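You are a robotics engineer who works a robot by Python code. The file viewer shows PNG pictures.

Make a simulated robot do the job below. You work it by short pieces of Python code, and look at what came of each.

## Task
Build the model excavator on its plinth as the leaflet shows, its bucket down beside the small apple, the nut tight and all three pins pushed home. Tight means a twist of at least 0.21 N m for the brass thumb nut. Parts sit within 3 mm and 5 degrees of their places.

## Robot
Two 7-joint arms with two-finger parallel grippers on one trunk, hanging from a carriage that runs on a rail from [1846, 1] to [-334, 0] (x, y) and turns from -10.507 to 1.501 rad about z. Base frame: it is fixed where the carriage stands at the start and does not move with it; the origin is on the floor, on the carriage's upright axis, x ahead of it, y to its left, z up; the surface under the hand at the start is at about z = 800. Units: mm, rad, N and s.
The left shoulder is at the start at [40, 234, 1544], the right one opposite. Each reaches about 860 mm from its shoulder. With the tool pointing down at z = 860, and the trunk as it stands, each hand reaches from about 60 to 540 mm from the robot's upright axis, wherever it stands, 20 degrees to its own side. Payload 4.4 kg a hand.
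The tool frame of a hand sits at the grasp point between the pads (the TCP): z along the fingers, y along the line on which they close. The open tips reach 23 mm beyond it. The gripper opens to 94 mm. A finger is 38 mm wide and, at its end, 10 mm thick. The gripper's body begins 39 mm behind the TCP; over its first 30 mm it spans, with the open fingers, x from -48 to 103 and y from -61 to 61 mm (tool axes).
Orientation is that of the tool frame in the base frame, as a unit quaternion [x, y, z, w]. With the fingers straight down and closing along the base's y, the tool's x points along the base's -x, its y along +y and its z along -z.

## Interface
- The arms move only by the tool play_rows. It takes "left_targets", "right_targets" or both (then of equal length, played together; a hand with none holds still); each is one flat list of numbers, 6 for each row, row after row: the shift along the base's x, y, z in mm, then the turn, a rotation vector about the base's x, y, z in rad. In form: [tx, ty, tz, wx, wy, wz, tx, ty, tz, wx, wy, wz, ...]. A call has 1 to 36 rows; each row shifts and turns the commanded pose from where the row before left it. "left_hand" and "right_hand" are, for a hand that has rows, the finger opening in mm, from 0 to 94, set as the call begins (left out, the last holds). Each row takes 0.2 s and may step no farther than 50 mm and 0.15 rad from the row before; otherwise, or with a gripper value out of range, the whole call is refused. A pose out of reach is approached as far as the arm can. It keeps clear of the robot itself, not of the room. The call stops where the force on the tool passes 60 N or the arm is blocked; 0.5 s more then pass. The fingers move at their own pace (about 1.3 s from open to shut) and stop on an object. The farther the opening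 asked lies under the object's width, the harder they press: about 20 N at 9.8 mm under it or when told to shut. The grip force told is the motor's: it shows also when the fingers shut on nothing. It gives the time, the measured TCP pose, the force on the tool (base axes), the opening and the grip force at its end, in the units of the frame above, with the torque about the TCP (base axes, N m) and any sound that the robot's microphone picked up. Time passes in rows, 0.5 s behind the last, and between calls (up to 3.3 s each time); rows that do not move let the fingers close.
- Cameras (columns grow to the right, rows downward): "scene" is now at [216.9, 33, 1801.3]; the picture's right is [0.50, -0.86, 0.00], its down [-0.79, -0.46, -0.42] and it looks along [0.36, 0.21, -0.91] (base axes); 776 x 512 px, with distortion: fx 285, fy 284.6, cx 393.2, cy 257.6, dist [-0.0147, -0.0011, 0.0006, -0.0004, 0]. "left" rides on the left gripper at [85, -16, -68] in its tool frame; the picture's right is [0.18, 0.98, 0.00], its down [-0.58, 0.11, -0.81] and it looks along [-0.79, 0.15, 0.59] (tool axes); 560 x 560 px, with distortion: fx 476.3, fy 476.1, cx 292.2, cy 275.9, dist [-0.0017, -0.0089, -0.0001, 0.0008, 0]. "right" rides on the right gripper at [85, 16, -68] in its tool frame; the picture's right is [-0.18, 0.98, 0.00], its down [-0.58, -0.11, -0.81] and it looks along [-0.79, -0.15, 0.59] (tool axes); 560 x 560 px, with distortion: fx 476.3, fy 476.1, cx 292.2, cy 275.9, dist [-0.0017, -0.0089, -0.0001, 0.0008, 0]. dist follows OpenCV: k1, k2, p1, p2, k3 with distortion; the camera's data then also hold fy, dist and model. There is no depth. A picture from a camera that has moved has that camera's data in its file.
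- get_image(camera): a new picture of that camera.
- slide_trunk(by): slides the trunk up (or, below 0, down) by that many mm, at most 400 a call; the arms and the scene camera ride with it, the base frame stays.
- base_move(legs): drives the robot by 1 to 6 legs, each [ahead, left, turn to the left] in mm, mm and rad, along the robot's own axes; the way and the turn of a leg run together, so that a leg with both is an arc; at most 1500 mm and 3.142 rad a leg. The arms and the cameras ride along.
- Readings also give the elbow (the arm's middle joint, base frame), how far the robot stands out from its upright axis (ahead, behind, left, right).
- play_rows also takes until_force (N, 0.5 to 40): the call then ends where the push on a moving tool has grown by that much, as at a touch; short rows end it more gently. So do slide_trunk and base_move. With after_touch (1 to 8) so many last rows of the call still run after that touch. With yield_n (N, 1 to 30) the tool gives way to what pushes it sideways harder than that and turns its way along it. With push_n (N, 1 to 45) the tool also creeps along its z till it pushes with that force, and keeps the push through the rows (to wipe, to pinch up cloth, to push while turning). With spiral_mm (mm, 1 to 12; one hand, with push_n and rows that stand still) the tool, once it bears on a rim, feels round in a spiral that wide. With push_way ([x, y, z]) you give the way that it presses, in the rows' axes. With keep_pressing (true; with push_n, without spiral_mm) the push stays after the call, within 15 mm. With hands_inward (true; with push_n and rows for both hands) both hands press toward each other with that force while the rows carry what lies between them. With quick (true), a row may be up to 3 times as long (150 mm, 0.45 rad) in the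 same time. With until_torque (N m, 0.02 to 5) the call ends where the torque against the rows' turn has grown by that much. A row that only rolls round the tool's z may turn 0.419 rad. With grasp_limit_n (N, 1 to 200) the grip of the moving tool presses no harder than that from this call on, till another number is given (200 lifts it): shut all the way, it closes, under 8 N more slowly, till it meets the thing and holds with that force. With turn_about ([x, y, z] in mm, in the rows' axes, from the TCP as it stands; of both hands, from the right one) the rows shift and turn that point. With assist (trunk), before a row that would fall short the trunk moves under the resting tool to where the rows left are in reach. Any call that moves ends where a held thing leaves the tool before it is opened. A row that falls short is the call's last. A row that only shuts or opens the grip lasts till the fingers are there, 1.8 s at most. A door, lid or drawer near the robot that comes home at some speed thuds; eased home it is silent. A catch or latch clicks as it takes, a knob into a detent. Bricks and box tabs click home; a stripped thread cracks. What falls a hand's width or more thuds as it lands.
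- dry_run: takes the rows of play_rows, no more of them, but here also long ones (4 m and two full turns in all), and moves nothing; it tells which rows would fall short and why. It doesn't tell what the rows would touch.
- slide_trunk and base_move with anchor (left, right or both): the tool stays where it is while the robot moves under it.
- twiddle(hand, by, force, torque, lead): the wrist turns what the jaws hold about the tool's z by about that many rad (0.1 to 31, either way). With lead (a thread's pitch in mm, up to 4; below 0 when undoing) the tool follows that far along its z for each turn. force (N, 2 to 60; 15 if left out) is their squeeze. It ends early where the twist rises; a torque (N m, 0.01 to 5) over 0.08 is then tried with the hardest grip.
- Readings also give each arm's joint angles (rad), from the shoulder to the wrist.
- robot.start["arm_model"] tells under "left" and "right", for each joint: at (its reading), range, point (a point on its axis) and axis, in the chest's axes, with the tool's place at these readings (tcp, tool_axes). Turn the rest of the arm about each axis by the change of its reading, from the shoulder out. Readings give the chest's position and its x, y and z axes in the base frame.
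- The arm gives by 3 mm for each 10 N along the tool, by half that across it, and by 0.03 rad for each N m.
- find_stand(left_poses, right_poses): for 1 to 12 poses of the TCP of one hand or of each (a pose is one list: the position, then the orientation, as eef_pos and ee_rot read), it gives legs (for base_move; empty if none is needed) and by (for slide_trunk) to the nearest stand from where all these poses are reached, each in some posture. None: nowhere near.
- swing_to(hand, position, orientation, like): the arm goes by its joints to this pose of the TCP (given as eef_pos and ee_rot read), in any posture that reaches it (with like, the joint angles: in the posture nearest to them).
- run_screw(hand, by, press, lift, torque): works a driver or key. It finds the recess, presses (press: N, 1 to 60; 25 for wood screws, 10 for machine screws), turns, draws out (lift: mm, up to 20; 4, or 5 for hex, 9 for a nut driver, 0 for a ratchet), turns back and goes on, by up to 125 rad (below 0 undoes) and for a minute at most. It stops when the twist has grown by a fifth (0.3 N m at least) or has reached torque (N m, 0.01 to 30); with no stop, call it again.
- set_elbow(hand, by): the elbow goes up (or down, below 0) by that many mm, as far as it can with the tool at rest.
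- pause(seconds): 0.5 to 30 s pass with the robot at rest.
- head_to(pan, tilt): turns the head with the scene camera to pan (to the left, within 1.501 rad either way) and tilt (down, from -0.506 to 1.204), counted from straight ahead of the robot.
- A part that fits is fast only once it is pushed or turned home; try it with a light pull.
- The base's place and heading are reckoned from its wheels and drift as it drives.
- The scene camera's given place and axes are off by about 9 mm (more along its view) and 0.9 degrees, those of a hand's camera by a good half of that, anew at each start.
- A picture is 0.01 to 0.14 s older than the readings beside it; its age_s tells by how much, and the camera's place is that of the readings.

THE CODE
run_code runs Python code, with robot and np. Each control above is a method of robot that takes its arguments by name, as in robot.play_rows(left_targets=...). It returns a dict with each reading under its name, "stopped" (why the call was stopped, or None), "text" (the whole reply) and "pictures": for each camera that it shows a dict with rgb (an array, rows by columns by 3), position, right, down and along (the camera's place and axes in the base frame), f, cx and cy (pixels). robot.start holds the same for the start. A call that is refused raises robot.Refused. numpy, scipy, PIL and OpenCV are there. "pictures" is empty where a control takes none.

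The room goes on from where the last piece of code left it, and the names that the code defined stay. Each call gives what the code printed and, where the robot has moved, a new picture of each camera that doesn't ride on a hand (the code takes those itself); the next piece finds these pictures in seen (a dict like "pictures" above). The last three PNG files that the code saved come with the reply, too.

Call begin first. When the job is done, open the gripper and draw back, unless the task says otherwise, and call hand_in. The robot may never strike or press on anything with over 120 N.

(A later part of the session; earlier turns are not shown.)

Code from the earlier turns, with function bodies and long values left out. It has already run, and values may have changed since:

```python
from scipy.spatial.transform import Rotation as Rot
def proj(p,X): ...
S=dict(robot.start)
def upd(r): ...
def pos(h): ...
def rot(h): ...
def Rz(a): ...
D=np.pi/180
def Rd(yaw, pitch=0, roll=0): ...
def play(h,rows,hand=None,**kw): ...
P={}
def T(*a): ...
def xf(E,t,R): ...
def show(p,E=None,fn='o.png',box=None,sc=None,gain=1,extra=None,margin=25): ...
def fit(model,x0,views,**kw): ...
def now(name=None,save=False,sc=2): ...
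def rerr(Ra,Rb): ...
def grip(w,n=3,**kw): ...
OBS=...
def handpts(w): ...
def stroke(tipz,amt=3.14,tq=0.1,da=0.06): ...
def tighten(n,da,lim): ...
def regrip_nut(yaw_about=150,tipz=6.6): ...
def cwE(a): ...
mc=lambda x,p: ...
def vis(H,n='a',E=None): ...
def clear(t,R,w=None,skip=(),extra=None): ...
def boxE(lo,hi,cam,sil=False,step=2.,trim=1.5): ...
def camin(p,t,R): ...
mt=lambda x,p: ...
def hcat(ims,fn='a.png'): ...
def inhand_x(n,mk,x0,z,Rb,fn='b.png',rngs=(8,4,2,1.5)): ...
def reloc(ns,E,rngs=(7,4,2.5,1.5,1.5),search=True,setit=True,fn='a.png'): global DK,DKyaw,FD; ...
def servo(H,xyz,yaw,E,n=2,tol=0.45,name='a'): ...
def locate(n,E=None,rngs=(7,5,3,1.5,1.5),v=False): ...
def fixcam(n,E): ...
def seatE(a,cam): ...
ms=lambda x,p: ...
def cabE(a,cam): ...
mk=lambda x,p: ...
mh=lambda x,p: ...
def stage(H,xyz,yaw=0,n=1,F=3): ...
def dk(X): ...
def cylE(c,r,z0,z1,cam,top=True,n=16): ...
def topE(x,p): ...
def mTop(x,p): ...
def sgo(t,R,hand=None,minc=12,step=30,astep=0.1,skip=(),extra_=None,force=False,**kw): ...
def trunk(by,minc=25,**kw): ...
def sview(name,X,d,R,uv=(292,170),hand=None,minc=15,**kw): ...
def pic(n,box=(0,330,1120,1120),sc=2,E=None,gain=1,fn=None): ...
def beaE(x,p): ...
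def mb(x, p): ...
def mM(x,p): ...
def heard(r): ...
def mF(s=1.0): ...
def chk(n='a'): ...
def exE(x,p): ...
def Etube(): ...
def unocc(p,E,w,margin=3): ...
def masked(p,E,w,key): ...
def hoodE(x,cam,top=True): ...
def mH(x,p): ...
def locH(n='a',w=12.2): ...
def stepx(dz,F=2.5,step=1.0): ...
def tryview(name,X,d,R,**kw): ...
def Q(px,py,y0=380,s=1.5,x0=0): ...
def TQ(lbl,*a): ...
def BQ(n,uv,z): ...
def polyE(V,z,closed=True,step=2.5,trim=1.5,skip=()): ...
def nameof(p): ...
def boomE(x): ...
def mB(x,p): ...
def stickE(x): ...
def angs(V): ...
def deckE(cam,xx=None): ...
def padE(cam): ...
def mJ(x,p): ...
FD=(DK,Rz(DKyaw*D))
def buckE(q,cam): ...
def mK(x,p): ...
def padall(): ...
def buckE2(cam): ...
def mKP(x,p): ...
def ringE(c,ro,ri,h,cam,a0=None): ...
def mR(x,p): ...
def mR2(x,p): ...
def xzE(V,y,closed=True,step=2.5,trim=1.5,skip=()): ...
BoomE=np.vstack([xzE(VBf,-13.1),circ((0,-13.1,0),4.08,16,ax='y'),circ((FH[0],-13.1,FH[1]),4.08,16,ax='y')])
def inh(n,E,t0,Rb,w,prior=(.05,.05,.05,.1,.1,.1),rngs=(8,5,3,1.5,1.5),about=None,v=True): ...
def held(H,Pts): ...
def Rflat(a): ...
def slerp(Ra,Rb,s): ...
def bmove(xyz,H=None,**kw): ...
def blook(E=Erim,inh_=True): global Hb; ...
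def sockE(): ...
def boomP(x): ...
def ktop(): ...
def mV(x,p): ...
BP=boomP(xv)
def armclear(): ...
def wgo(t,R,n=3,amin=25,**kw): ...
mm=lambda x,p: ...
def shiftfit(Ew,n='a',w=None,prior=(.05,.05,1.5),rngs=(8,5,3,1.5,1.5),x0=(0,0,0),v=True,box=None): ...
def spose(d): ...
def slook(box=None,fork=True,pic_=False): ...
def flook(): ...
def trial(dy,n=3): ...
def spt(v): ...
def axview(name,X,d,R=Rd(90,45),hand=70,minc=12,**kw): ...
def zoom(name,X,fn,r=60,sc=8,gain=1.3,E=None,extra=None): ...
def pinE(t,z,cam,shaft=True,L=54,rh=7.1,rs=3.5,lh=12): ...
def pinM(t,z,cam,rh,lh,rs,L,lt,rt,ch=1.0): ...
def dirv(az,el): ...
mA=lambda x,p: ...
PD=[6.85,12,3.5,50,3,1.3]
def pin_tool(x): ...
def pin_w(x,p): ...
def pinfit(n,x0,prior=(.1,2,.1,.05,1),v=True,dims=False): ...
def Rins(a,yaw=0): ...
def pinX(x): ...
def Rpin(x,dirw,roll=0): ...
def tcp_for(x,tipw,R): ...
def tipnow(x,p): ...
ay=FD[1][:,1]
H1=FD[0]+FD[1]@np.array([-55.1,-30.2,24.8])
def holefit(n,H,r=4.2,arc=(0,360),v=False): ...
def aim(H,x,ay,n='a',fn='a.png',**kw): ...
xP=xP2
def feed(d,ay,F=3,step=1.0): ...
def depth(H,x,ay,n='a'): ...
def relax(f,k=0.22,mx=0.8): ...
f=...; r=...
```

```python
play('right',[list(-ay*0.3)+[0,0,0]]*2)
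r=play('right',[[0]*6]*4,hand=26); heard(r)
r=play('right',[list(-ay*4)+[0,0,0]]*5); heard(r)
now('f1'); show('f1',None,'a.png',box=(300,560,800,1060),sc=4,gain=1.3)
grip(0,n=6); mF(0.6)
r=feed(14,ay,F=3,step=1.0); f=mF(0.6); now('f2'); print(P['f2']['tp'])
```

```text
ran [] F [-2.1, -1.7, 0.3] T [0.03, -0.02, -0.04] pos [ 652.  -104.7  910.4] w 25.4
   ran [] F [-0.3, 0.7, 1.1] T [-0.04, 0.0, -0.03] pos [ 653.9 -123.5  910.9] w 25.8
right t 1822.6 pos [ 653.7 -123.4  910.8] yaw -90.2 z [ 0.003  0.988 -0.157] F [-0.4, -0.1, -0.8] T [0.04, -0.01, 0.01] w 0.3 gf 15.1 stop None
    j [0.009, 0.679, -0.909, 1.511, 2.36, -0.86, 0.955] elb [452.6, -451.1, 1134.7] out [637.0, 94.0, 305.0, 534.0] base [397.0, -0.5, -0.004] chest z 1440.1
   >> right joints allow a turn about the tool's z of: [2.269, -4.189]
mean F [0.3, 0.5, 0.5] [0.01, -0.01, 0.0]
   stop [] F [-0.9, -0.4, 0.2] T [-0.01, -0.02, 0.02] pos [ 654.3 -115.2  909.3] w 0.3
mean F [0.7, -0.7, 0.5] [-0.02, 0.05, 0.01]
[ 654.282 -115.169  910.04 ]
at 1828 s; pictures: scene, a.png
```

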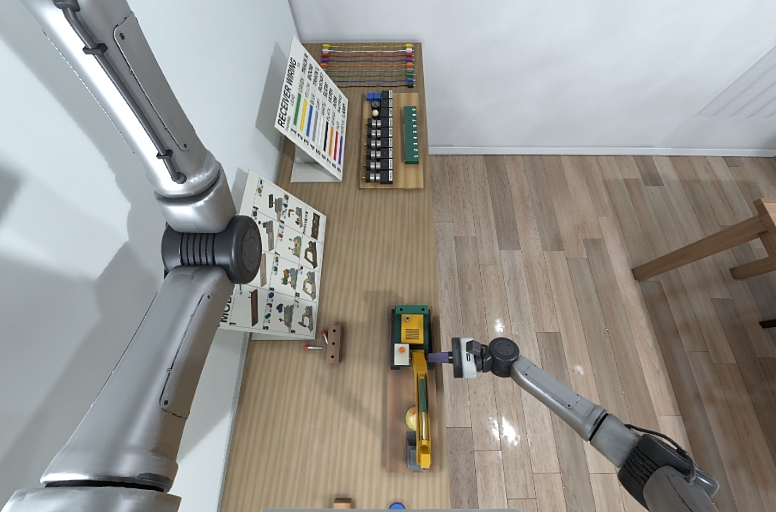

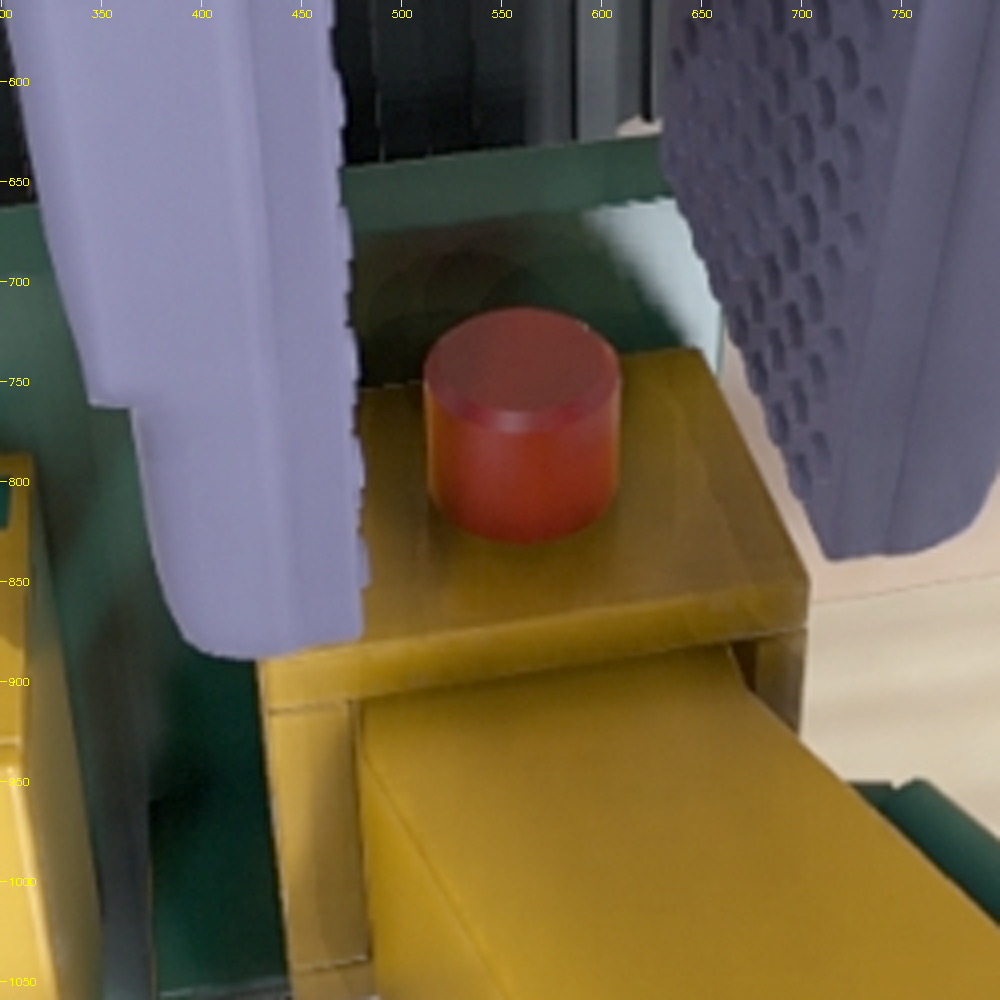

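```python
for i in range(8):
    r=play('right',[list(ay*0.35)+[0,0,0]]*2); heard(r); f=mF(0.6)
    if f[1]<-8.5: break
r=play('right',[list(-ay*3)+[0,0,0]]*5); heard(r)
grip(26); now('f3'); show('f3',None,'a.png',box=(300,560,800,1060),sc=4,gain=1.3)
```

```text
ran [] F [-0.2, -0.9, 0.7] T [0.0, -0.02, -0.02] pos [ 654.  -115.2  909.4] w 0.3
mean F [1.2, -2.3, -0.1] [-0.01, 0.02, -0.03]
   ran [] F [0.0, -0.5, -0.2] T [-0.02, -0.02, -0.03] pos [ 653.8 -115.1  909.5] w 0.3
mean F [-0.4, -1.8, -1.1] [-0.01, 0.0, -0.04]
   ran [] F [-0.5, -3.9, 1.2] T [0.02, 0.01, 0.0] pos [ 653.5 -114.9  910.1] w 0.3
mean F [0.5, -3.4, 1.6] [-0.05, 0.02, -0.01]
   ran [] F [0.3, -5.0, -0.3] T [-0.03, -0.05, 0.0] pos [ 653.5 -114.8  910.1] w 0.3
mean F [1.1, -4.4, -0.4] [-0.02, -0.03, -0.03]
   ran [] F [0.9, -4.2, 0.1] T [-0.05, -0.01, -0.01] pos [ 653.4 -114.7  910.2] w 0.3
mean F [0.5, -4.5, 1.0] [-0.05, -0.02, -0.03]
   ran [] F [-0.5, -5.9, 0.2] T [0.0, -0.01, 0.0] pos [ 653.4 -114.7  910.2] w 0.3
mean F [-1.2, -7.1, 0.6] [-0.06, 0.01, 0.01]
   ran [] F [0.6, -6.0, -0.7] T [-0.04, 0.02, -0.01] pos [ 653.4 -114.6  910.1] w 0.3
mean F [1.2, -7.0, -0.2] [-0.06, -0.02, -0.01]
   ran [] F [-1.1, -7.2, 2.0] T [-0.01, 0.07, 0.04] pos [ 653.5 -115.1  910.9] w 0.3
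mean F [-0.9, -6.4, 2.9] [-0.05, 0.01, -0.02]
   ran [] F [0.4, -0.7, -0.3] T [-0.01, 0.0, 0.0] pos [ 653.4 -124.2  909.4] w 0.3
right t 1839.9 pos [ 653.4 -124.2  909.4] yaw -90.2 z [ 0.004  0.988 -0.157] F [0.3, -0.3, -0.4] T [0.02, -0.01, 0.0] w 25.9 gf 0.1 stop None
    j [0.002, 0.677, -0.902, 1.515, 2.353, -0.862, 0.956] elb [449.7, -449.2, 1133.1] out [637.0, 94.0, 305.0, 534.0] base [397.0, -0.5, -0.004] chest z 1439.3
   >> right joints allow a turn about the tool's z of: [2.269, -4.189]
at 1840 s; pictures: scene, a.png
```

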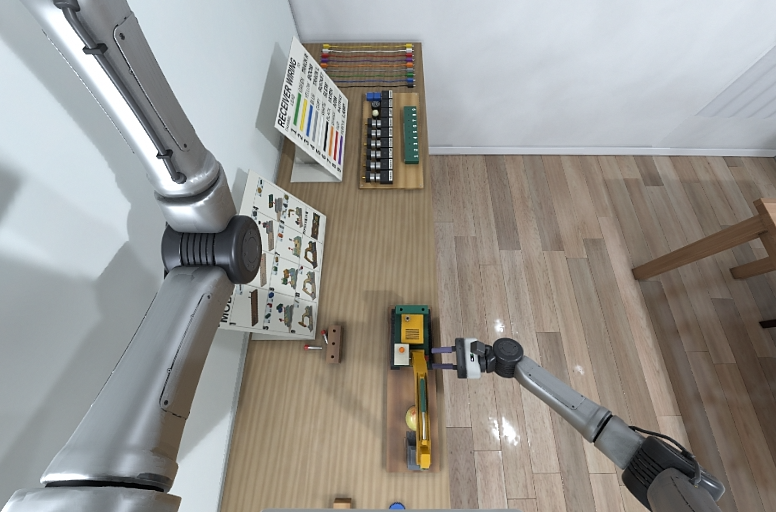

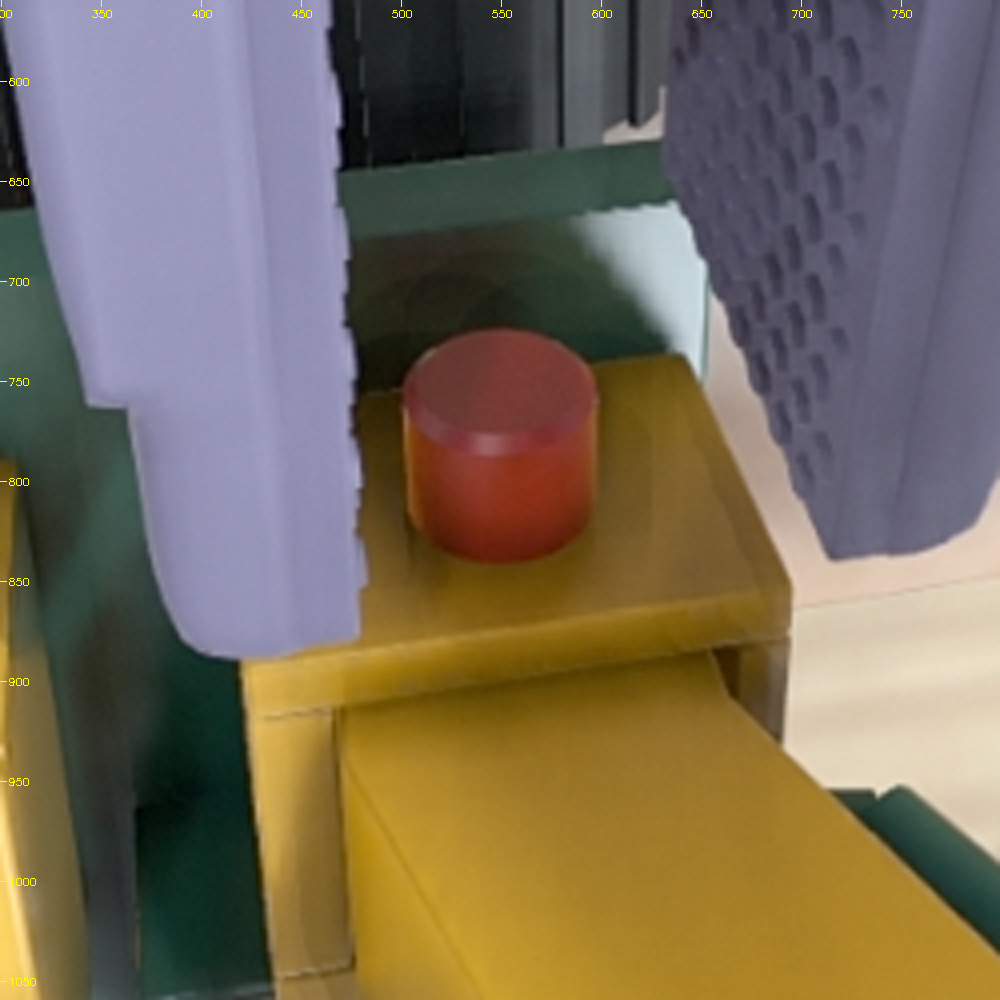

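```python
for n in('f1','f3'):
    p=P[n]; dS,ES=shiftfit(xf(sockE(),*FD),n=n,w=26,prior=(.05,1,.05),rngs=(6,4,2,1.5))
    m=lambda x,p: pinM(H1+dS+np.array([x[0],0,x[2]])+ay*(x[1]-12),ay,p['position'],*PD)[np.r_[0:4,19:23,38:52]]
    E0=pinM(H1+dS-ay*12,ay,p['position'],*PD); print(len(E0))
    idx=np.r_[0:8,38:52]
    m=lambda x,p: pinM(H1+dS+np.array([x[0],0,x[2]])+ay*(x[1]-12),ay,p['position'],*PD)[idx]
    x=fit(m,[0,0,-0.5],[n],rngs=(6,4,2,1.5),prior=[.1,.02,3])
    show(n,m(x,p),n+'.png',box=(400,680,740,960),sc=7,gain=1.3,extra=ES)
```

```text
fit [ 1.775  0.48  -0.505] n 85 inl 0.80 med 0.37 
56
fit [-2.024  0.147 -0.539] n 21 inl 0.67 med 0.39 
fit [-0.678 -1.543  0.741] n 90 inl 0.67 med 0.42 
56
fit [ 1.119  1.16  -0.511] n 20 inl 0.60 med 0.30
at 1840 s; pictures: f1.png, f3.png
```

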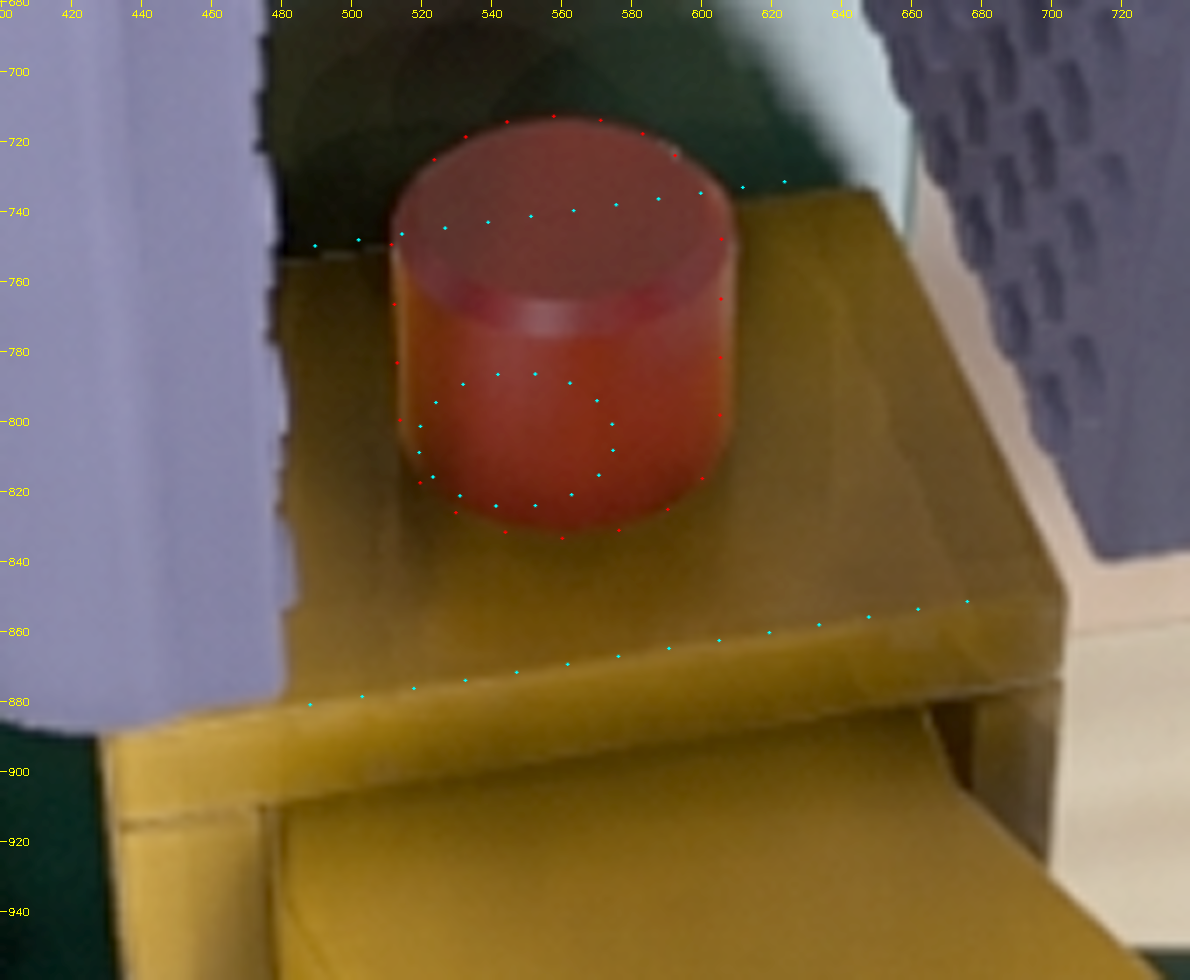

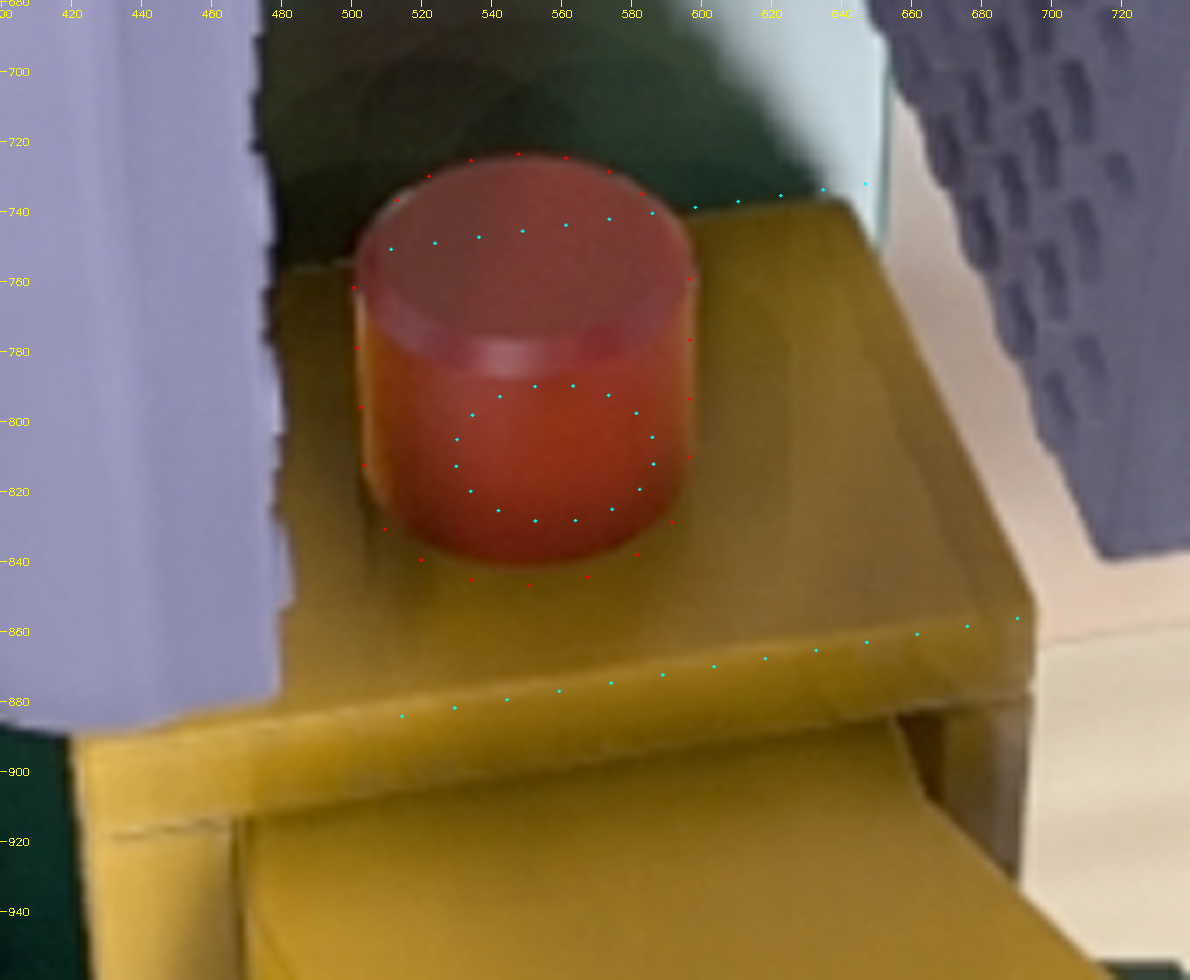

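```python
sgo(pos('right')+[0,-60,10],rot('right'),minc=3,hand=94)
sgo([720,-200,1000],Rins(20),hand=94)
p=now(); off=p['tR'].T@(p['position']-p['tp'])
for a,yw,cam in((35,0,(735,-83,1085)),(35,20,(735,-83,1085)),(20,45,(735,-83,1070)),(10,70,(750,-83,1060)),(10,90,(760,-83,1060))):
    R=Rins(a,yw); t=np.array(cam)-R@off; pp=dict(p); pp.update(position=np.array(cam,float),tp=t,tR=R)
    for k in('right','down','along'): pp[k]=R@p['tR'].T@p[k]
    print(a,yw,t.round(0),clear(t,R),(1119-2*proj(pp,H1[None])).round(0),unocc(pp,np.r_[H1,0,0,1][None],94))
```

```text
35 0 [716. -74. 976.] (0.0, 'boomL') [[790. 514.]] [ True]
35 20 [714. -81. 976.] (0.0, 'boomL') [[780. 651.]] [ True]
20 45 [695. -71. 967.] (5.3, 'boomL') [[691. 581.]] [ True]
10 70 [693. -83. 965.] (0.0, 'exm') [[566. 606.]] [ True]
10 90 [ 706. -102.  965.] (0.0, 'hpeg') [[406. 694.]] [ True]
at 1843 s; pictures: scene
```

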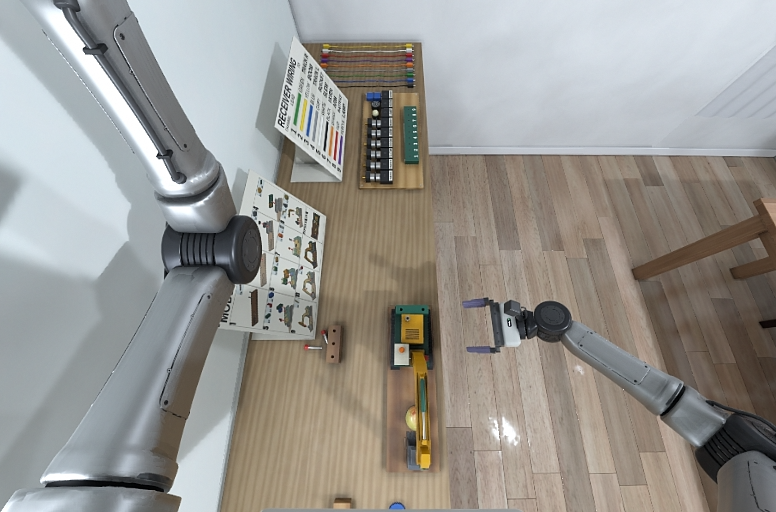

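```python
R=Rins(35,25); cam=np.array([762,-84,1108.]); t=cam-R@off; print(t,clear(t,R))
sgo(t+[0,-100,10],R); sgo(t,R,minc=15,step=15); mF(0.5); p=now('f4'); print(p['position'],armclear())
pic('f4',box=(0,380,1120,1120),sc=2); zoom('f4',H1,'z.png',r=70,sc=14)
```

```text
[740.767 -84.188 998.999] (7.4, 'boomL')
Traceback (most recent call last):
  File "code261", line 2, in <module>
    sgo(t+[0,-100,10],R); sgo(t,R,minc=15,step=15); mF(0.5); p=now('f4'); print(p['position'],armclear())
                          ~~~^^^^^^^^^^^^^^^^^^^^^
RuntimeError: too close (7.4, 'boomL')
at 1845 s; pictures: scene
```

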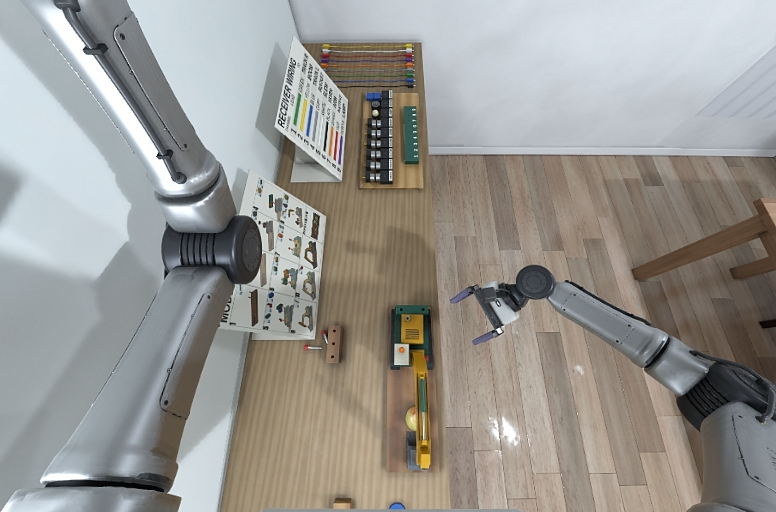

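```python
t=t+[12,0,0]; sgo(t,R,minc=15,step=15); mF(0.5); p=now('f4'); print(p['position'],armclear())
pic('f4',box=(0,380,1120,1120),sc=2); zoom('f4',H1,'z.png',r=70,sc=14)
```

```text
mean F [0.2, -0.4, 0.6] [-0.03, 0.0, 0.0]
[ 772.89   -82.068 1106.706] ((150.1, 'cw'), [608.0, -443.0, 1183.0])
at 1848 s; pictures: scene, f4.png, z.png
```

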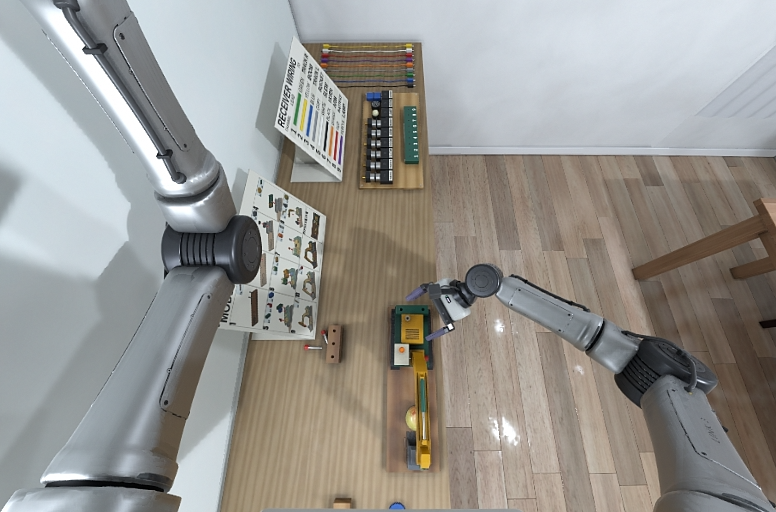

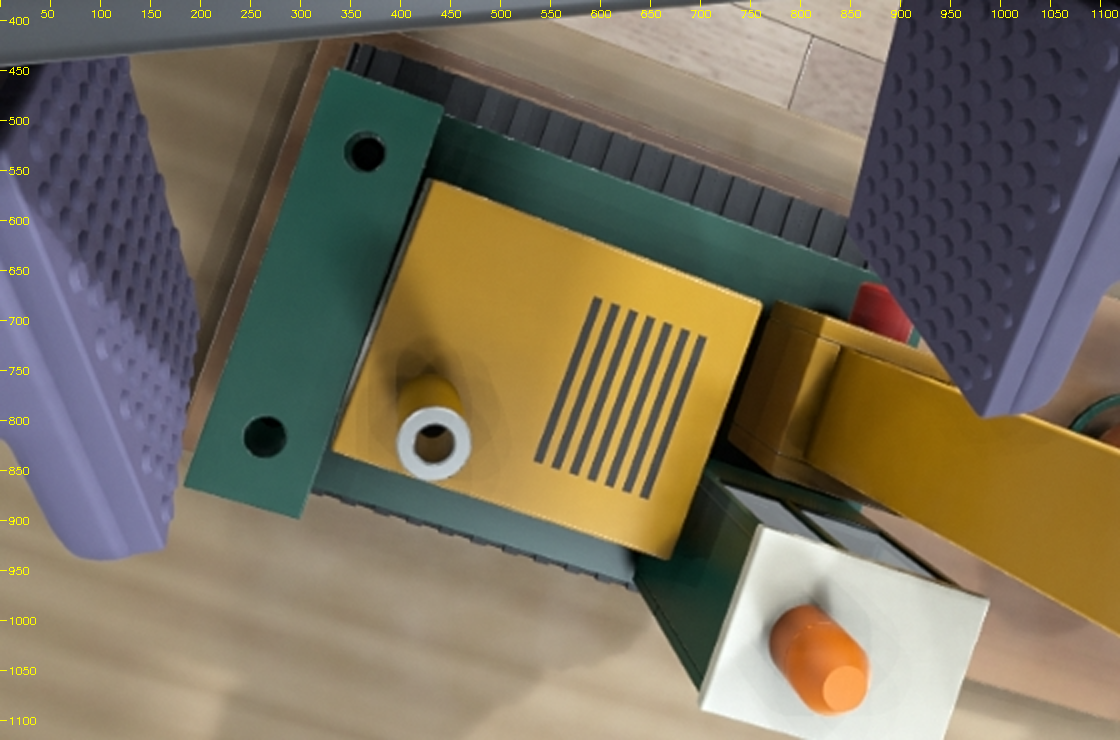

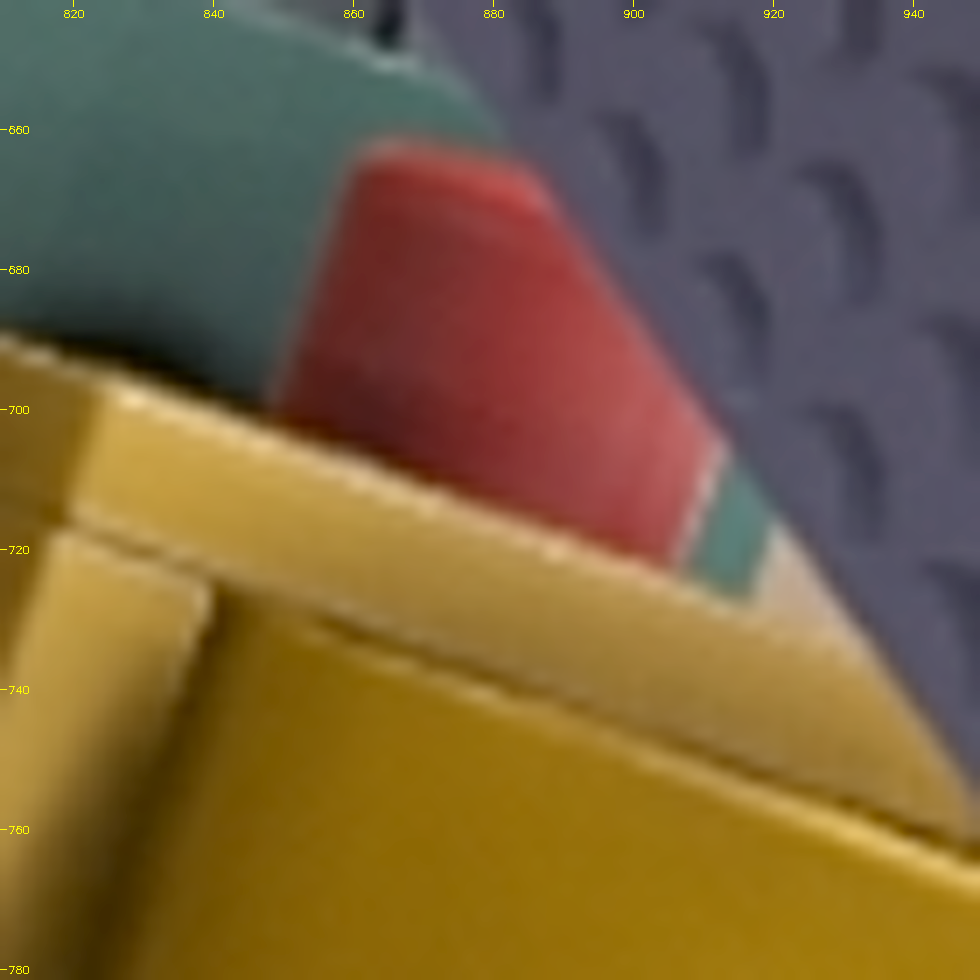

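```python
sgo(pos('right')+[20,-170,10],Rins(20))
AM=robot.start['arm_model']
def fk(h,q):
    m=AM[h]; pts=[np.array(a,float) for a in m['point']]+[np.array(m['tcp'],float)]; ax=[np.array(a,float) for a in m['axis']]; Rt=np.array(m['tool_axes'],float).T
    for i in range(7):
        Rr=Rot.from_rotvec(ax[i]/np.linalg.norm(ax[i])*(q[i]-m['at'][i])).as_matrix(); o=pts[i].copy()
        for j in range(i+1,8): pts[j]=o+Rr@(pts[j]-o)
        for j in range(i+1,7): ax[j]=Rr@ax[j]
        Rt=Rr@Rt
    return np.array(pts),Rt
def c2w(X): return np.array(S['chest position'])+np.array(X)@np.array(S['chest axes'])
qL0=np.array(S['left_joint angles']); pts,Rt=fk('left',qL0); print(c2w(pts).round(0),S['left_eef_pos'],S['left_elbow']); print(Rt.round(2),rot('left').round(2))
for q in ([0.8,0.0,-0.08,2.35,-0.14,0.0,0.18],[0.7,0.0,-0.15,2.4,-0.14,-0.1,0.18]):
    pts,Rt=fk('left',q); H=handpts(94)@Rt.T+pts[-1]
    print(pts.round(0).tolist(),Rt.round(2).tolist())
    for hd in(0,20,25,30): print(hd,'hand',(H@Rz(hd*D).T)[:,1].max().round(),'links',((pts@Rz(hd*D).T)[:,1]+58).round())
    print('hand box',H.min(0).round(),H.max(0).round())
```

```text
[[ 433.  163. 1440.]
 [ 434.  235. 1440.]
 [ 536.  241. 1394.]
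 [ 787.  251. 1313.]
 [ 840.  243. 1407.]
 [ 888.  224. 1623.]
 [ 923.  224. 1665.]
 [ 992.  224. 1747.]] [991.8, 222.3, 1745.8] [786.7, 249.9, 1311.1]
[[ 0.77 -0.01  0.64]
 [ 0.01  1.    0.  ]
 [-0.64  0.    0.77]] [[ 0.77 -0.    0.64]
 [ 0.01  1.    0.  ]
 [-0.64  0.    0.77]]
[[40.0, 161.0, 0.0], [40.0, 234.0, 0.0], [121.0, 234.0, -78.0], [330.0, 232.0, -239.0], [361.0, 224.0, -134.0], [358.0, 212.0, 87.0], [358.0, 208.0, 142.0], [357.0, 202.0, 248.0]] [[1.0, 0.1, -0.01], [-0.1, 0.99, -0.06], [0.0, 0.06, 1.0]]
0 hand 280.0 links [219. 292. 292. 290. 282. 270. 266. 260.]
20 hand 401.0 links [223. 292. 319. 389. 392. 379. 376. 370.]
25 hand 430.0 links [221. 287. 321. 408. 414. 401. 398. 392.]
30 hand 456.0 links [218. 281. 321. 424. 432. 420. 417. 412.]
hand box [293. 134.  20.] [466. 280. 274.]
[[40.0, 161.0, 0.0], [40.0, 234.0, 0.0], [112.0, 234.0, -86.0], [305.0, 230.0, -266.0], [340.0, 216.0, -164.0], [348.0, 193.0, 56.0], [355.0, 188.0, 110.0], [370.0, 178.0, 215.0]] [[0.98, 0.15, 0.14], [-0.14, 0.99, -0.1], [-0.15, 0.08, 0.99]]
0 hand 264.0 links [219. 292. 292. 288. 274. 251. 246. 236.]
20 hand 377.0 links [223. 292. 317. 378. 377. 359. 356. 351.]
25 hand 407.0 links [221. 287. 318. 395. 397. 380. 378. 375.]
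30 hand 434.0 links [218. 281. 317. 409. 415. 399. 398. 397.]
hand box [276. 107. -17.] [474. 264. 245.]
at 1850 s; pictures: scene
```

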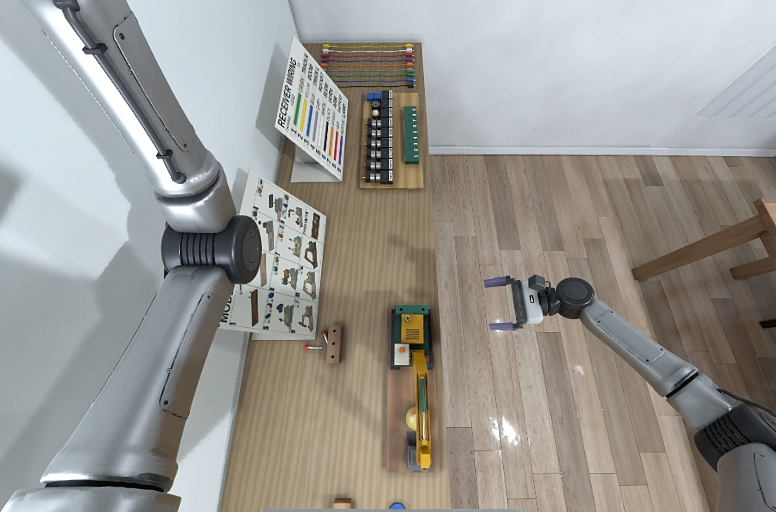

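```python
from scipy.optimize import least_squares
Bw=xf(BoomE,*BP)[:,:3]; print(Bw.min(0),Bw.max(0))
print('boom top by x',[(x,round(Bw[(Bw[:,0]>x-10)&(Bw[:,0]<x+10),2].max())) for x in range(480,680,20)])
OBS['boomU']=[452,605,-79,-48,1066,990]; OBS['boomM']=[585,640,-79,-50,1050,950]
def segclear(sh,el,wr):
    best=(1e9,None)
    for a,b,r_ in((sh,el,68),(el,wr,55)):
        X=a+np.outer(np.linspace(0,1,25),b-a)
        for k,bx in OBS.items():
            z0=bx[5] if len(bx)>5 else -1e4
            d=np.linalg.norm(np.c_[np.maximum(0,np.maximum(bx[0]-X[:,0],X[:,0]-bx[1])),np.maximum(0,np.maximum(bx[2]-X[:,1],X[:,1]-bx[3])),np.maximum(0,np.maximum(X[:,2]-bx[4],z0-X[:,2]))],axis=1).min()-r_
            if d<best[0]: best=(round(float(d)),k)
    return best
def ikfam(t,R,xb,hd,zc,j3s=(-1.0,-1.3,-1.6,-1.8,-2.0,-2.2)):
    A=Rz(hd*D); c=np.array([xb,0,zc]); tc=A.T@(np.array(t)-c); Rc=A.T@R; out=[]; q=np.array([0.3,0,-1.6,1.5,0.3,-1.5,0.5])
    for j3 in j3s:
        def f(v):
            qq=np.r_[v[:2],j3,v[2:]]; pts,Rt=fk('right',qq); return np.r_[pts[-1]-tc,300*rerr(Rt,Rc)]
        r=least_squares(f,np.r_[q[:2],q[3:]]); q=np.r_[r.x[:2],j3,r.x[2:]]; pts,_=fk('right',q); W=pts@A.T+c
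        if r.cost<1: out.append((j3,round(q[1],2),W[3].round().tolist(),segclear(W[1],W[3],W[5])))
    return out
for xb,hd,zc in((470,25,1440),(520,25,1440),(520,25,1470),(560,25,1440),(500,30,1440),(540,30,1440)):
    print(xb,hd,zc); 
    for o in ikfam([647,227,826],Rd(90,0),xb,hd,zc): print('    ',o)
```

```text
[454.709 -76.907 883.259] [ 667.136  -74.692 1040.187]
boom top by x [(480, 1040), (500, 1040), (520, 1037), (540, 1033), (560, 1030), (580, 1027), (600, 1024), (620, 1021), (640, 1009), (660, 970)]
470 25 1440
     (-1.0, np.float64(-0.2), [611.0, -84.0, 1081.0], (-51, 'boomU'))
     (-1.3, np.float64(-0.12), [673.0, -83.0, 1088.0], (-18, 'boomM'))
     (-1.6, np.float64(-0.09), [727.0, -66.0, 1109.0], (34, 'boomM'))
     (-1.8, np.float64(-0.11), [756.0, -47.0, 1130.0], (67, 'boomM'))
     (-2.0, np.float64(-0.15), [778.0, -22.0, 1155.0], (97, 'boomM'))
     (-2.2, np.float64(-0.22), [790.0, 7.0, 1183.0], (103, 'pinblock'))
520 25 1440
     (-1.0, np.float64(-0.24), [621.0, -85.0, 1082.0], (-44, 'boomU'))
     (-1.3, np.float64(-0.16), [686.0, -84.0, 1083.0], (-11, 'boomM'))
     (-1.6, np.float64(-0.13), [744.0, -65.0, 1099.0], (44, 'boomM'))
     (-1.8, np.float64(-0.15), [776.0, -44.0, 1118.0], (77, 'boomM'))
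     (-2.0, np.float64(-0.19), [799.0, -18.0, 1142.0], (103, 'pinblock'))
     (-2.2, np.float64(-0.26), [814.0, 12.0, 1170.0], (103, 'pinblock'))
520 25 1470
     (-1.0, np.float64(-0.26), [627.0, -73.0, 1116.0], (-14, 'boomU'))
     (-1.3, np.float64(-0.19), [681.0, -72.0, 1116.0], (8, 'boomM'))
     (-1.6, np.float64(-0.17), [730.0, -56.0, 1129.0], (48, 'boomM'))
     (-1.8, np.float64(-0.19), [757.0, -39.0, 1144.0], (76, 'boomM'))
     (-2.0, np.float64(-0.22), [777.0, -16.0, 1163.0], (102, 'boomM'))
     (-2.2, np.float64(-0.28), [790.0, 9.0, 1185.0], (103, 'pinblock'))
560 25 1440
     (-1.0, np.float64(-0.28), [630.0, -84.0, 1087.0], (-35, 'boomU'))
     (-1.3, np.float64(-0.2), [695.0, -83.0, 1082.0], (-4, 'boomM'))
     (-1.6, np.float64(-0.17), [755.0, -63.0, 1093.0], (51, 'boomM'))
     (-1.8, np.float64(-0.19), [788.0, -42.0, 1110.0], (82, 'boomL'))
     (-2.0, np.float64(-0.23), [813.0, -15.0, 1132.0], (103, 'pinblock'))
     (-2.2, np.float64(-0.3), [829.0, 16.0, 1160.0], (103, 'pinblock'))
500 30 1440
     (-1.0, np.float64(-0.17), [639.0, -88.0, 1077.0], (-40, 'boomM'))
     (-1.3, np.float64(-0.09), [704.0, -81.0, 1082.0], (4, 'boomM'))
     (-1.6, np.float64(-0.06), [760.0, -58.0, 1103.0], (58, 'boomM'))
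     (-1.8, np.float64(-0.08), [789.0, -34.0, 1124.0], (90, 'boomM'))
     (-2.0, np.float64(-0.12), [811.0, -6.0, 1149.0], (103, 'pinblock'))
     (-2.2, np.float64(-0.19), [822.0, 26.0, 1178.0], (103, 'pinblock'))
540 30 1440
     (-1.0, np.float64(-0.21), [647.0, -87.0, 1079.0], (-37, 'boomM'))
     (-1.3, np.float64(-0.13), [714.0, -80.0, 1079.0], (11, 'boomM'))
     (-1.6, np.float64(-0.11), [772.0, -55.0, 1096.0], (63, 'boomL'))
     (-1.8, np.float64(-0.12), [803.0, -31.0, 1115.0], (94, 'cabm'))
     (-2.0, np.float64(-0.17), [825.0, -2.0, 1139.0], (103, 'pinblock'))
     (-2.2, np.float64(-0.24), [837.0, 31.0, 1168.0], (103, 'pinblock'))
at 1850 s; pictures: none, as the robot has not moved
```

```python
qL=[0.82,-0.1,-0.28,2.35,-0.14,-0.1,0.18]
pts,Rt=fk('left',qL); H=handpts(94)@Rt.T+pts[-1]; print(pts.round().tolist(),H.min(0).round(),H.max(0).round())
for hd in(25,28,30): print(hd,'hand',(H@Rz(hd*D).T)[:,1].max().round(),'links',((pts@Rz(hd*D).T)[:,1]+58).round())
A=np.array(S['chest axes']).T
r=upd(robot.swing_to(hand='left',position=[float(v) for v in c2w(pts[-1])],orientation=[float(v) for v in Rot.from_matrix(A@Rt).as_quat()],like=qL))
print(r['stopped'],S['left_joint angles'],S['left_elbow'],S['left_eef_pos'],S['stands out'])
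PD=[6.9,11.5,3.5,49.5,3.1,1.5]
mB=lambda x,p: pinM(x[:3],dirv(x[3],-5),p['position'],*PD)
h1=T('p2',(391,930),'o4',(627,660),'o2',(742,424))
xB=fit(mB,np.r_[h1-11.5*dirv(-157,-5),-157],['p2','o4','o2'],rngs=(4,3,2,1.5),prior=[.05]*4)
xA2=fit(mB,[688.5,260,809.4,-92],['p4','q1','o4','o2','p1'],rngs=(4,3,2,1.5),prior=[.05]*4)
for x in(xB,xA2): print(x.round(1),'tip',(x[:3]+49.5*dirv(x[3],-5)).round(1))
show('p2',mB(xB,P['p2']),'a.png',margin=15)
```

```text
[[40.0, 161.0, 0.0], [40.0, 234.0, 0.0], [122.0, 223.0, -76.0], [332.0, 188.0, -232.0], [356.0, 167.0, -128.0], [343.0, 139.0, 91.0], [345.0, 132.0, 146.0], [350.0, 117.0, 252.0]] [277.  35.  20.] [465. 211. 282.]
25 hand 342.0 links [221. 287. 312. 369. 360. 329. 323. 312.]
28 hand 354.0 links [219. 284. 312. 380. 373. 342. 336. 325.]
30 hand 365.0 links [218. 281. 312. 387. 381. 350. 345. 334.]
stopped (left hand): the arm was blocked (forearm on something outside); the commanded pose is now the measured one [2.075, 0.499, -1.676, 2.224, -0.93, -1.557, 1.62] [736.8, 385.3, 1602.0] [761.9, 30.9, 1725.1] [466.0, 94.0, 452.0, 607.0]
[728.576 206.376 804.128] [2.0, 0.6, 1.4]
fit [ 735.287  209.897  810.024 -156.004] n 147 inl 0.73 med 0.35 
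fit [688.51  260.377 808.695 -92.289] n 225 inl 0.62 med 0.37 
[ 735.3  209.9  810.  -156. ] tip [690.2 189.8 805.7]
[688.5 260.4 808.7 -92.3] tip [686.5 211.1 804.4]
at 1854 s; pictures: scene, a.png
```

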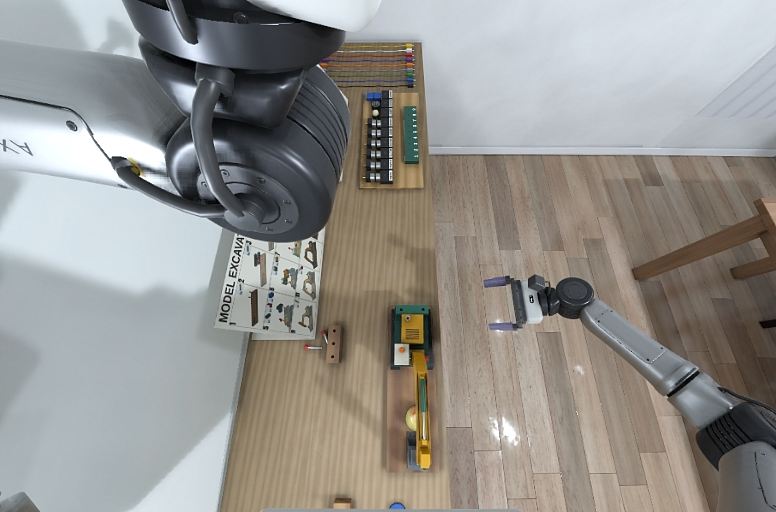

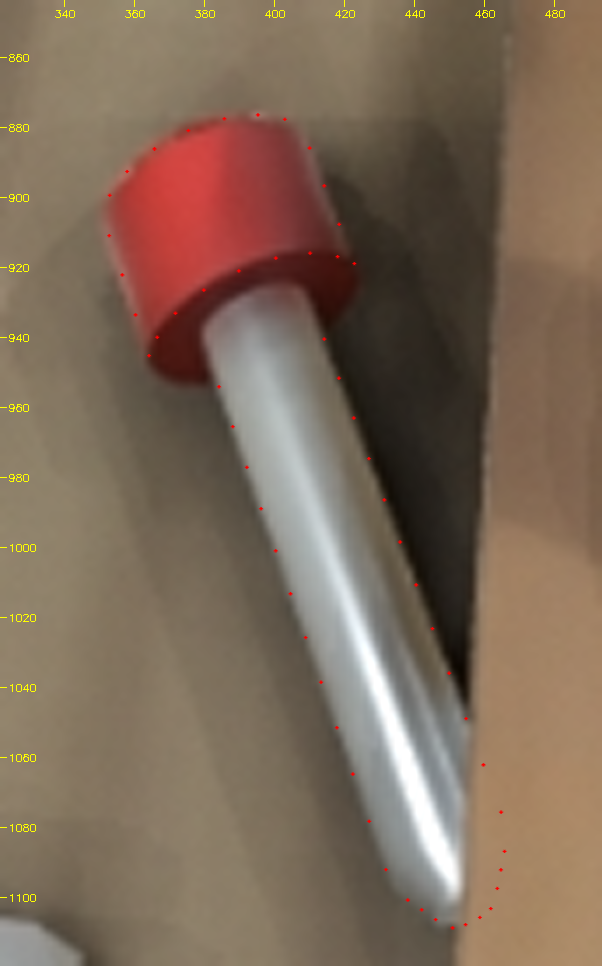

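```python
print(r['text'][:2500])
pts,Rt=fk('left',S['left_joint angles']); print(c2w(pts).round().tolist())
```

```text
time: 1854.0
left_eef_pos: [761.9, 30.9, 1725.1]
left_ee_rot: [0.083, 0.099, -0.069, 0.989]
left_force: [-0.1, 0.6, -0.2]
left_torque: [-0.03, 0.0, -0.01]
left_grip_width: 94.2
left_gripper_force: 0.1
left_joint angles: [2.075, 0.499, -1.676, 2.224, -0.93, -1.557, 1.62]
left_elbow: [736.8, 385.3, 1602.0]
right_eef_pos: [771.9, -249.7, 1008.1]
right_ee_rot: [0.579, 0.58, 0.406, -0.405]
right_force: [-0.6, -0.1, -0.4]
right_torque: [0.02, 0.01, -0.04]
right_grip_width: 93.9
right_gripper_force: 0.1
right_joint angles: [0.26, 0.953, -0.86, 1.597, 2.32, -0.962, 1.281]
right_elbow: [507.9, -527.1, 1215.7]
the left forearm leant on something, up to 29 N
trunk travel left (down, up): [-577.0, 193.0]
robot x, y, heading: [397.0, -0.5, -0.004]
stands out: [466.0, 94.0, 452.0, 607.0]
chest position: [392.2, 1.3, 1439.9]
chest axes: [[1.0, -0.0056, 0.0], [0.0056, 1.0, 0.0001], [0.0, -0.0001, 1.0]]
head pan, tilt: [-0.002, 1.201]
stops so far: 1
stopped (left hand): the arm was blocked (forearm on something outside); the commanded pose is now the measured one
[[433.0, 162.0, 1440.0], [434.0, 235.0, 1440.0], [520.0, 289.0, 1488.0], [737.0, 386.0, 1603.0], [754.0, 278.0, 1601.0], [732.0, 60.0, 1568.0], [742.0, 51.0, 1621.0], [761.0, 32.0, 1725.0]]
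at 1854 s; pictures: none, as the robot has not moved
```

```python
r=upd(robot.base_move(legs=[[0,0,-0.4]])); print(r['text'][:1500])
```

```text
time: 1855.7
left_eef_pos: [743.7, -116.9, 1724.4]
left_ee_rot: [0.101, 0.079, -0.267, 0.955]
left_force: [-0.4, 0.1, 0.3]
left_torque: [-0.03, 0.0, -0.03]
left_grip_width: 94.2
left_gripper_force: 0.1
left_joint angles: [2.075, 0.499, -1.676, 2.224, -0.93, -1.557, 1.62]
left_elbow: [861.6, 219.2, 1600.6]
right_eef_pos: [642.8, -379.2, 1007.8]
right_ee_rot: [0.685, 0.45, 0.479, -0.313]
right_force: [0.6, -0.3, 0.4]
right_torque: [0.01, -0.02, 0.0]
right_grip_width: 93.9
right_gripper_force: 0.1
right_joint angles: [0.26, 0.951, -0.86, 1.597, 2.32, -0.962, 1.281]
right_elbow: [292.5, -529.2, 1214.9]
trunk travel left (down, up): [-577.0, 193.0]
robot x, y, heading: [395.6, -2.1, -0.411]
stands out: [466.0, 94.0, 452.0, 607.0]
chest position: [392.3, 1.2, 1440.0]
chest axes: [[0.9163, -0.4005, 0.0001], [0.4005, 0.9163, 0.0], [-0.0001, 0.0, 1.0]]
head pan, tilt: [-0.002, 1.201]
stops so far: 1
at 1856 s; pictures: scene
```

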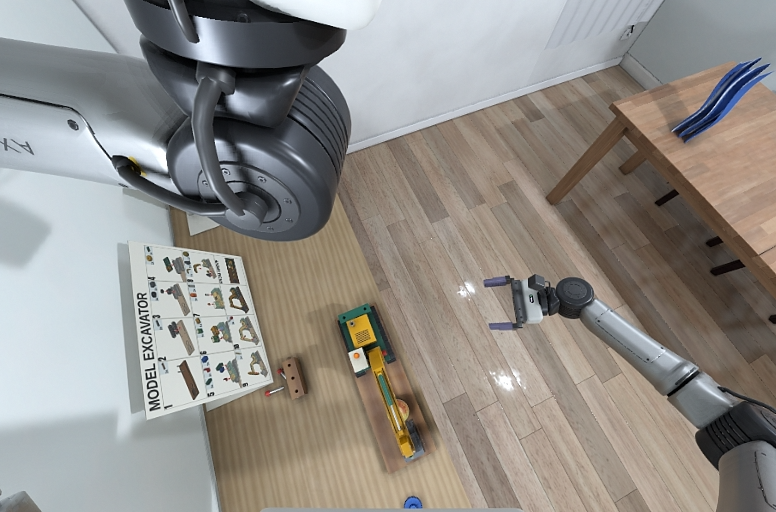

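```python
def lst():
    pts,Rt=fk('left',S['left_joint angles']); H=handpts(94)@Rt.T+pts[-1]
    print(S['left_joint angles'],'elbow(chest)',pts[3].round(),'world',S['left_elbow'],'out',S['stands out'],'extent at 0/20/28/32:',[round(max((H@Rz(hd*D).T)[:,1].max(),((pts@Rz(hd*D).T)[:,1]+68).max())) for hd in(0,20,28,32)])
for i in range(5):
    r=upd(robot.set_elbow(hand='left',by=-85)); print(r['stopped']); lst()
    if r['stopped'] or S['left_elbow'][1]>300 or S['left_elbow'][2]<1260: break
```

```text
None
[1.777, 0.485, -1.36, 2.224, -1.011, -1.311, 1.45] elbow(chest) [377. 382.  77.] world [890.2, 198.1, 1516.7] out [466.0, 94.0, 451.0, 607.0] extent at 0/20/28/32: [450, 556, 582, 592]
None
[1.531, 0.408, -1.103, 2.225, -1.054, -1.086, 1.306] elbow(chest) [395. 357.  -0.] world [900.2, 171.2, 1438.3] out [466.0, 94.0, 431.0, 606.0] extent at 0/20/28/32: [425, 539, 569, 580]
None
[1.288, 0.244, -0.831, 2.222, -1.045, -0.803, 1.108] elbow(chest) [400. 302. -83.] world [882.2, 116.3, 1353.2] out [466.0, 94.0, 381.0, 607.0] extent at 0/20/28/32: [370, 489, 523, 536]
None
[1.026, -0.065, -0.545, 2.225, -0.833, -0.429, 0.651] elbow(chest) [ 373.  194. -170.] world [813.2, 26.6, 1273.0] out [466.0, 94.0, 297.0, 606.0] extent at 0/20/28/32: [302, 378, 414, 430]
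None
[0.944, -0.223, -0.44, 2.224, -0.48, -0.305, 0.202] elbow(chest) [ 350.  138. -190.] world [768.6, -12.1, 1249.8] out [466.0, 94.0, 303.0, 607.0] extent at 0/20/28/32: [302, 318, 355, 371]
at 1861 s; pictures: scene
```

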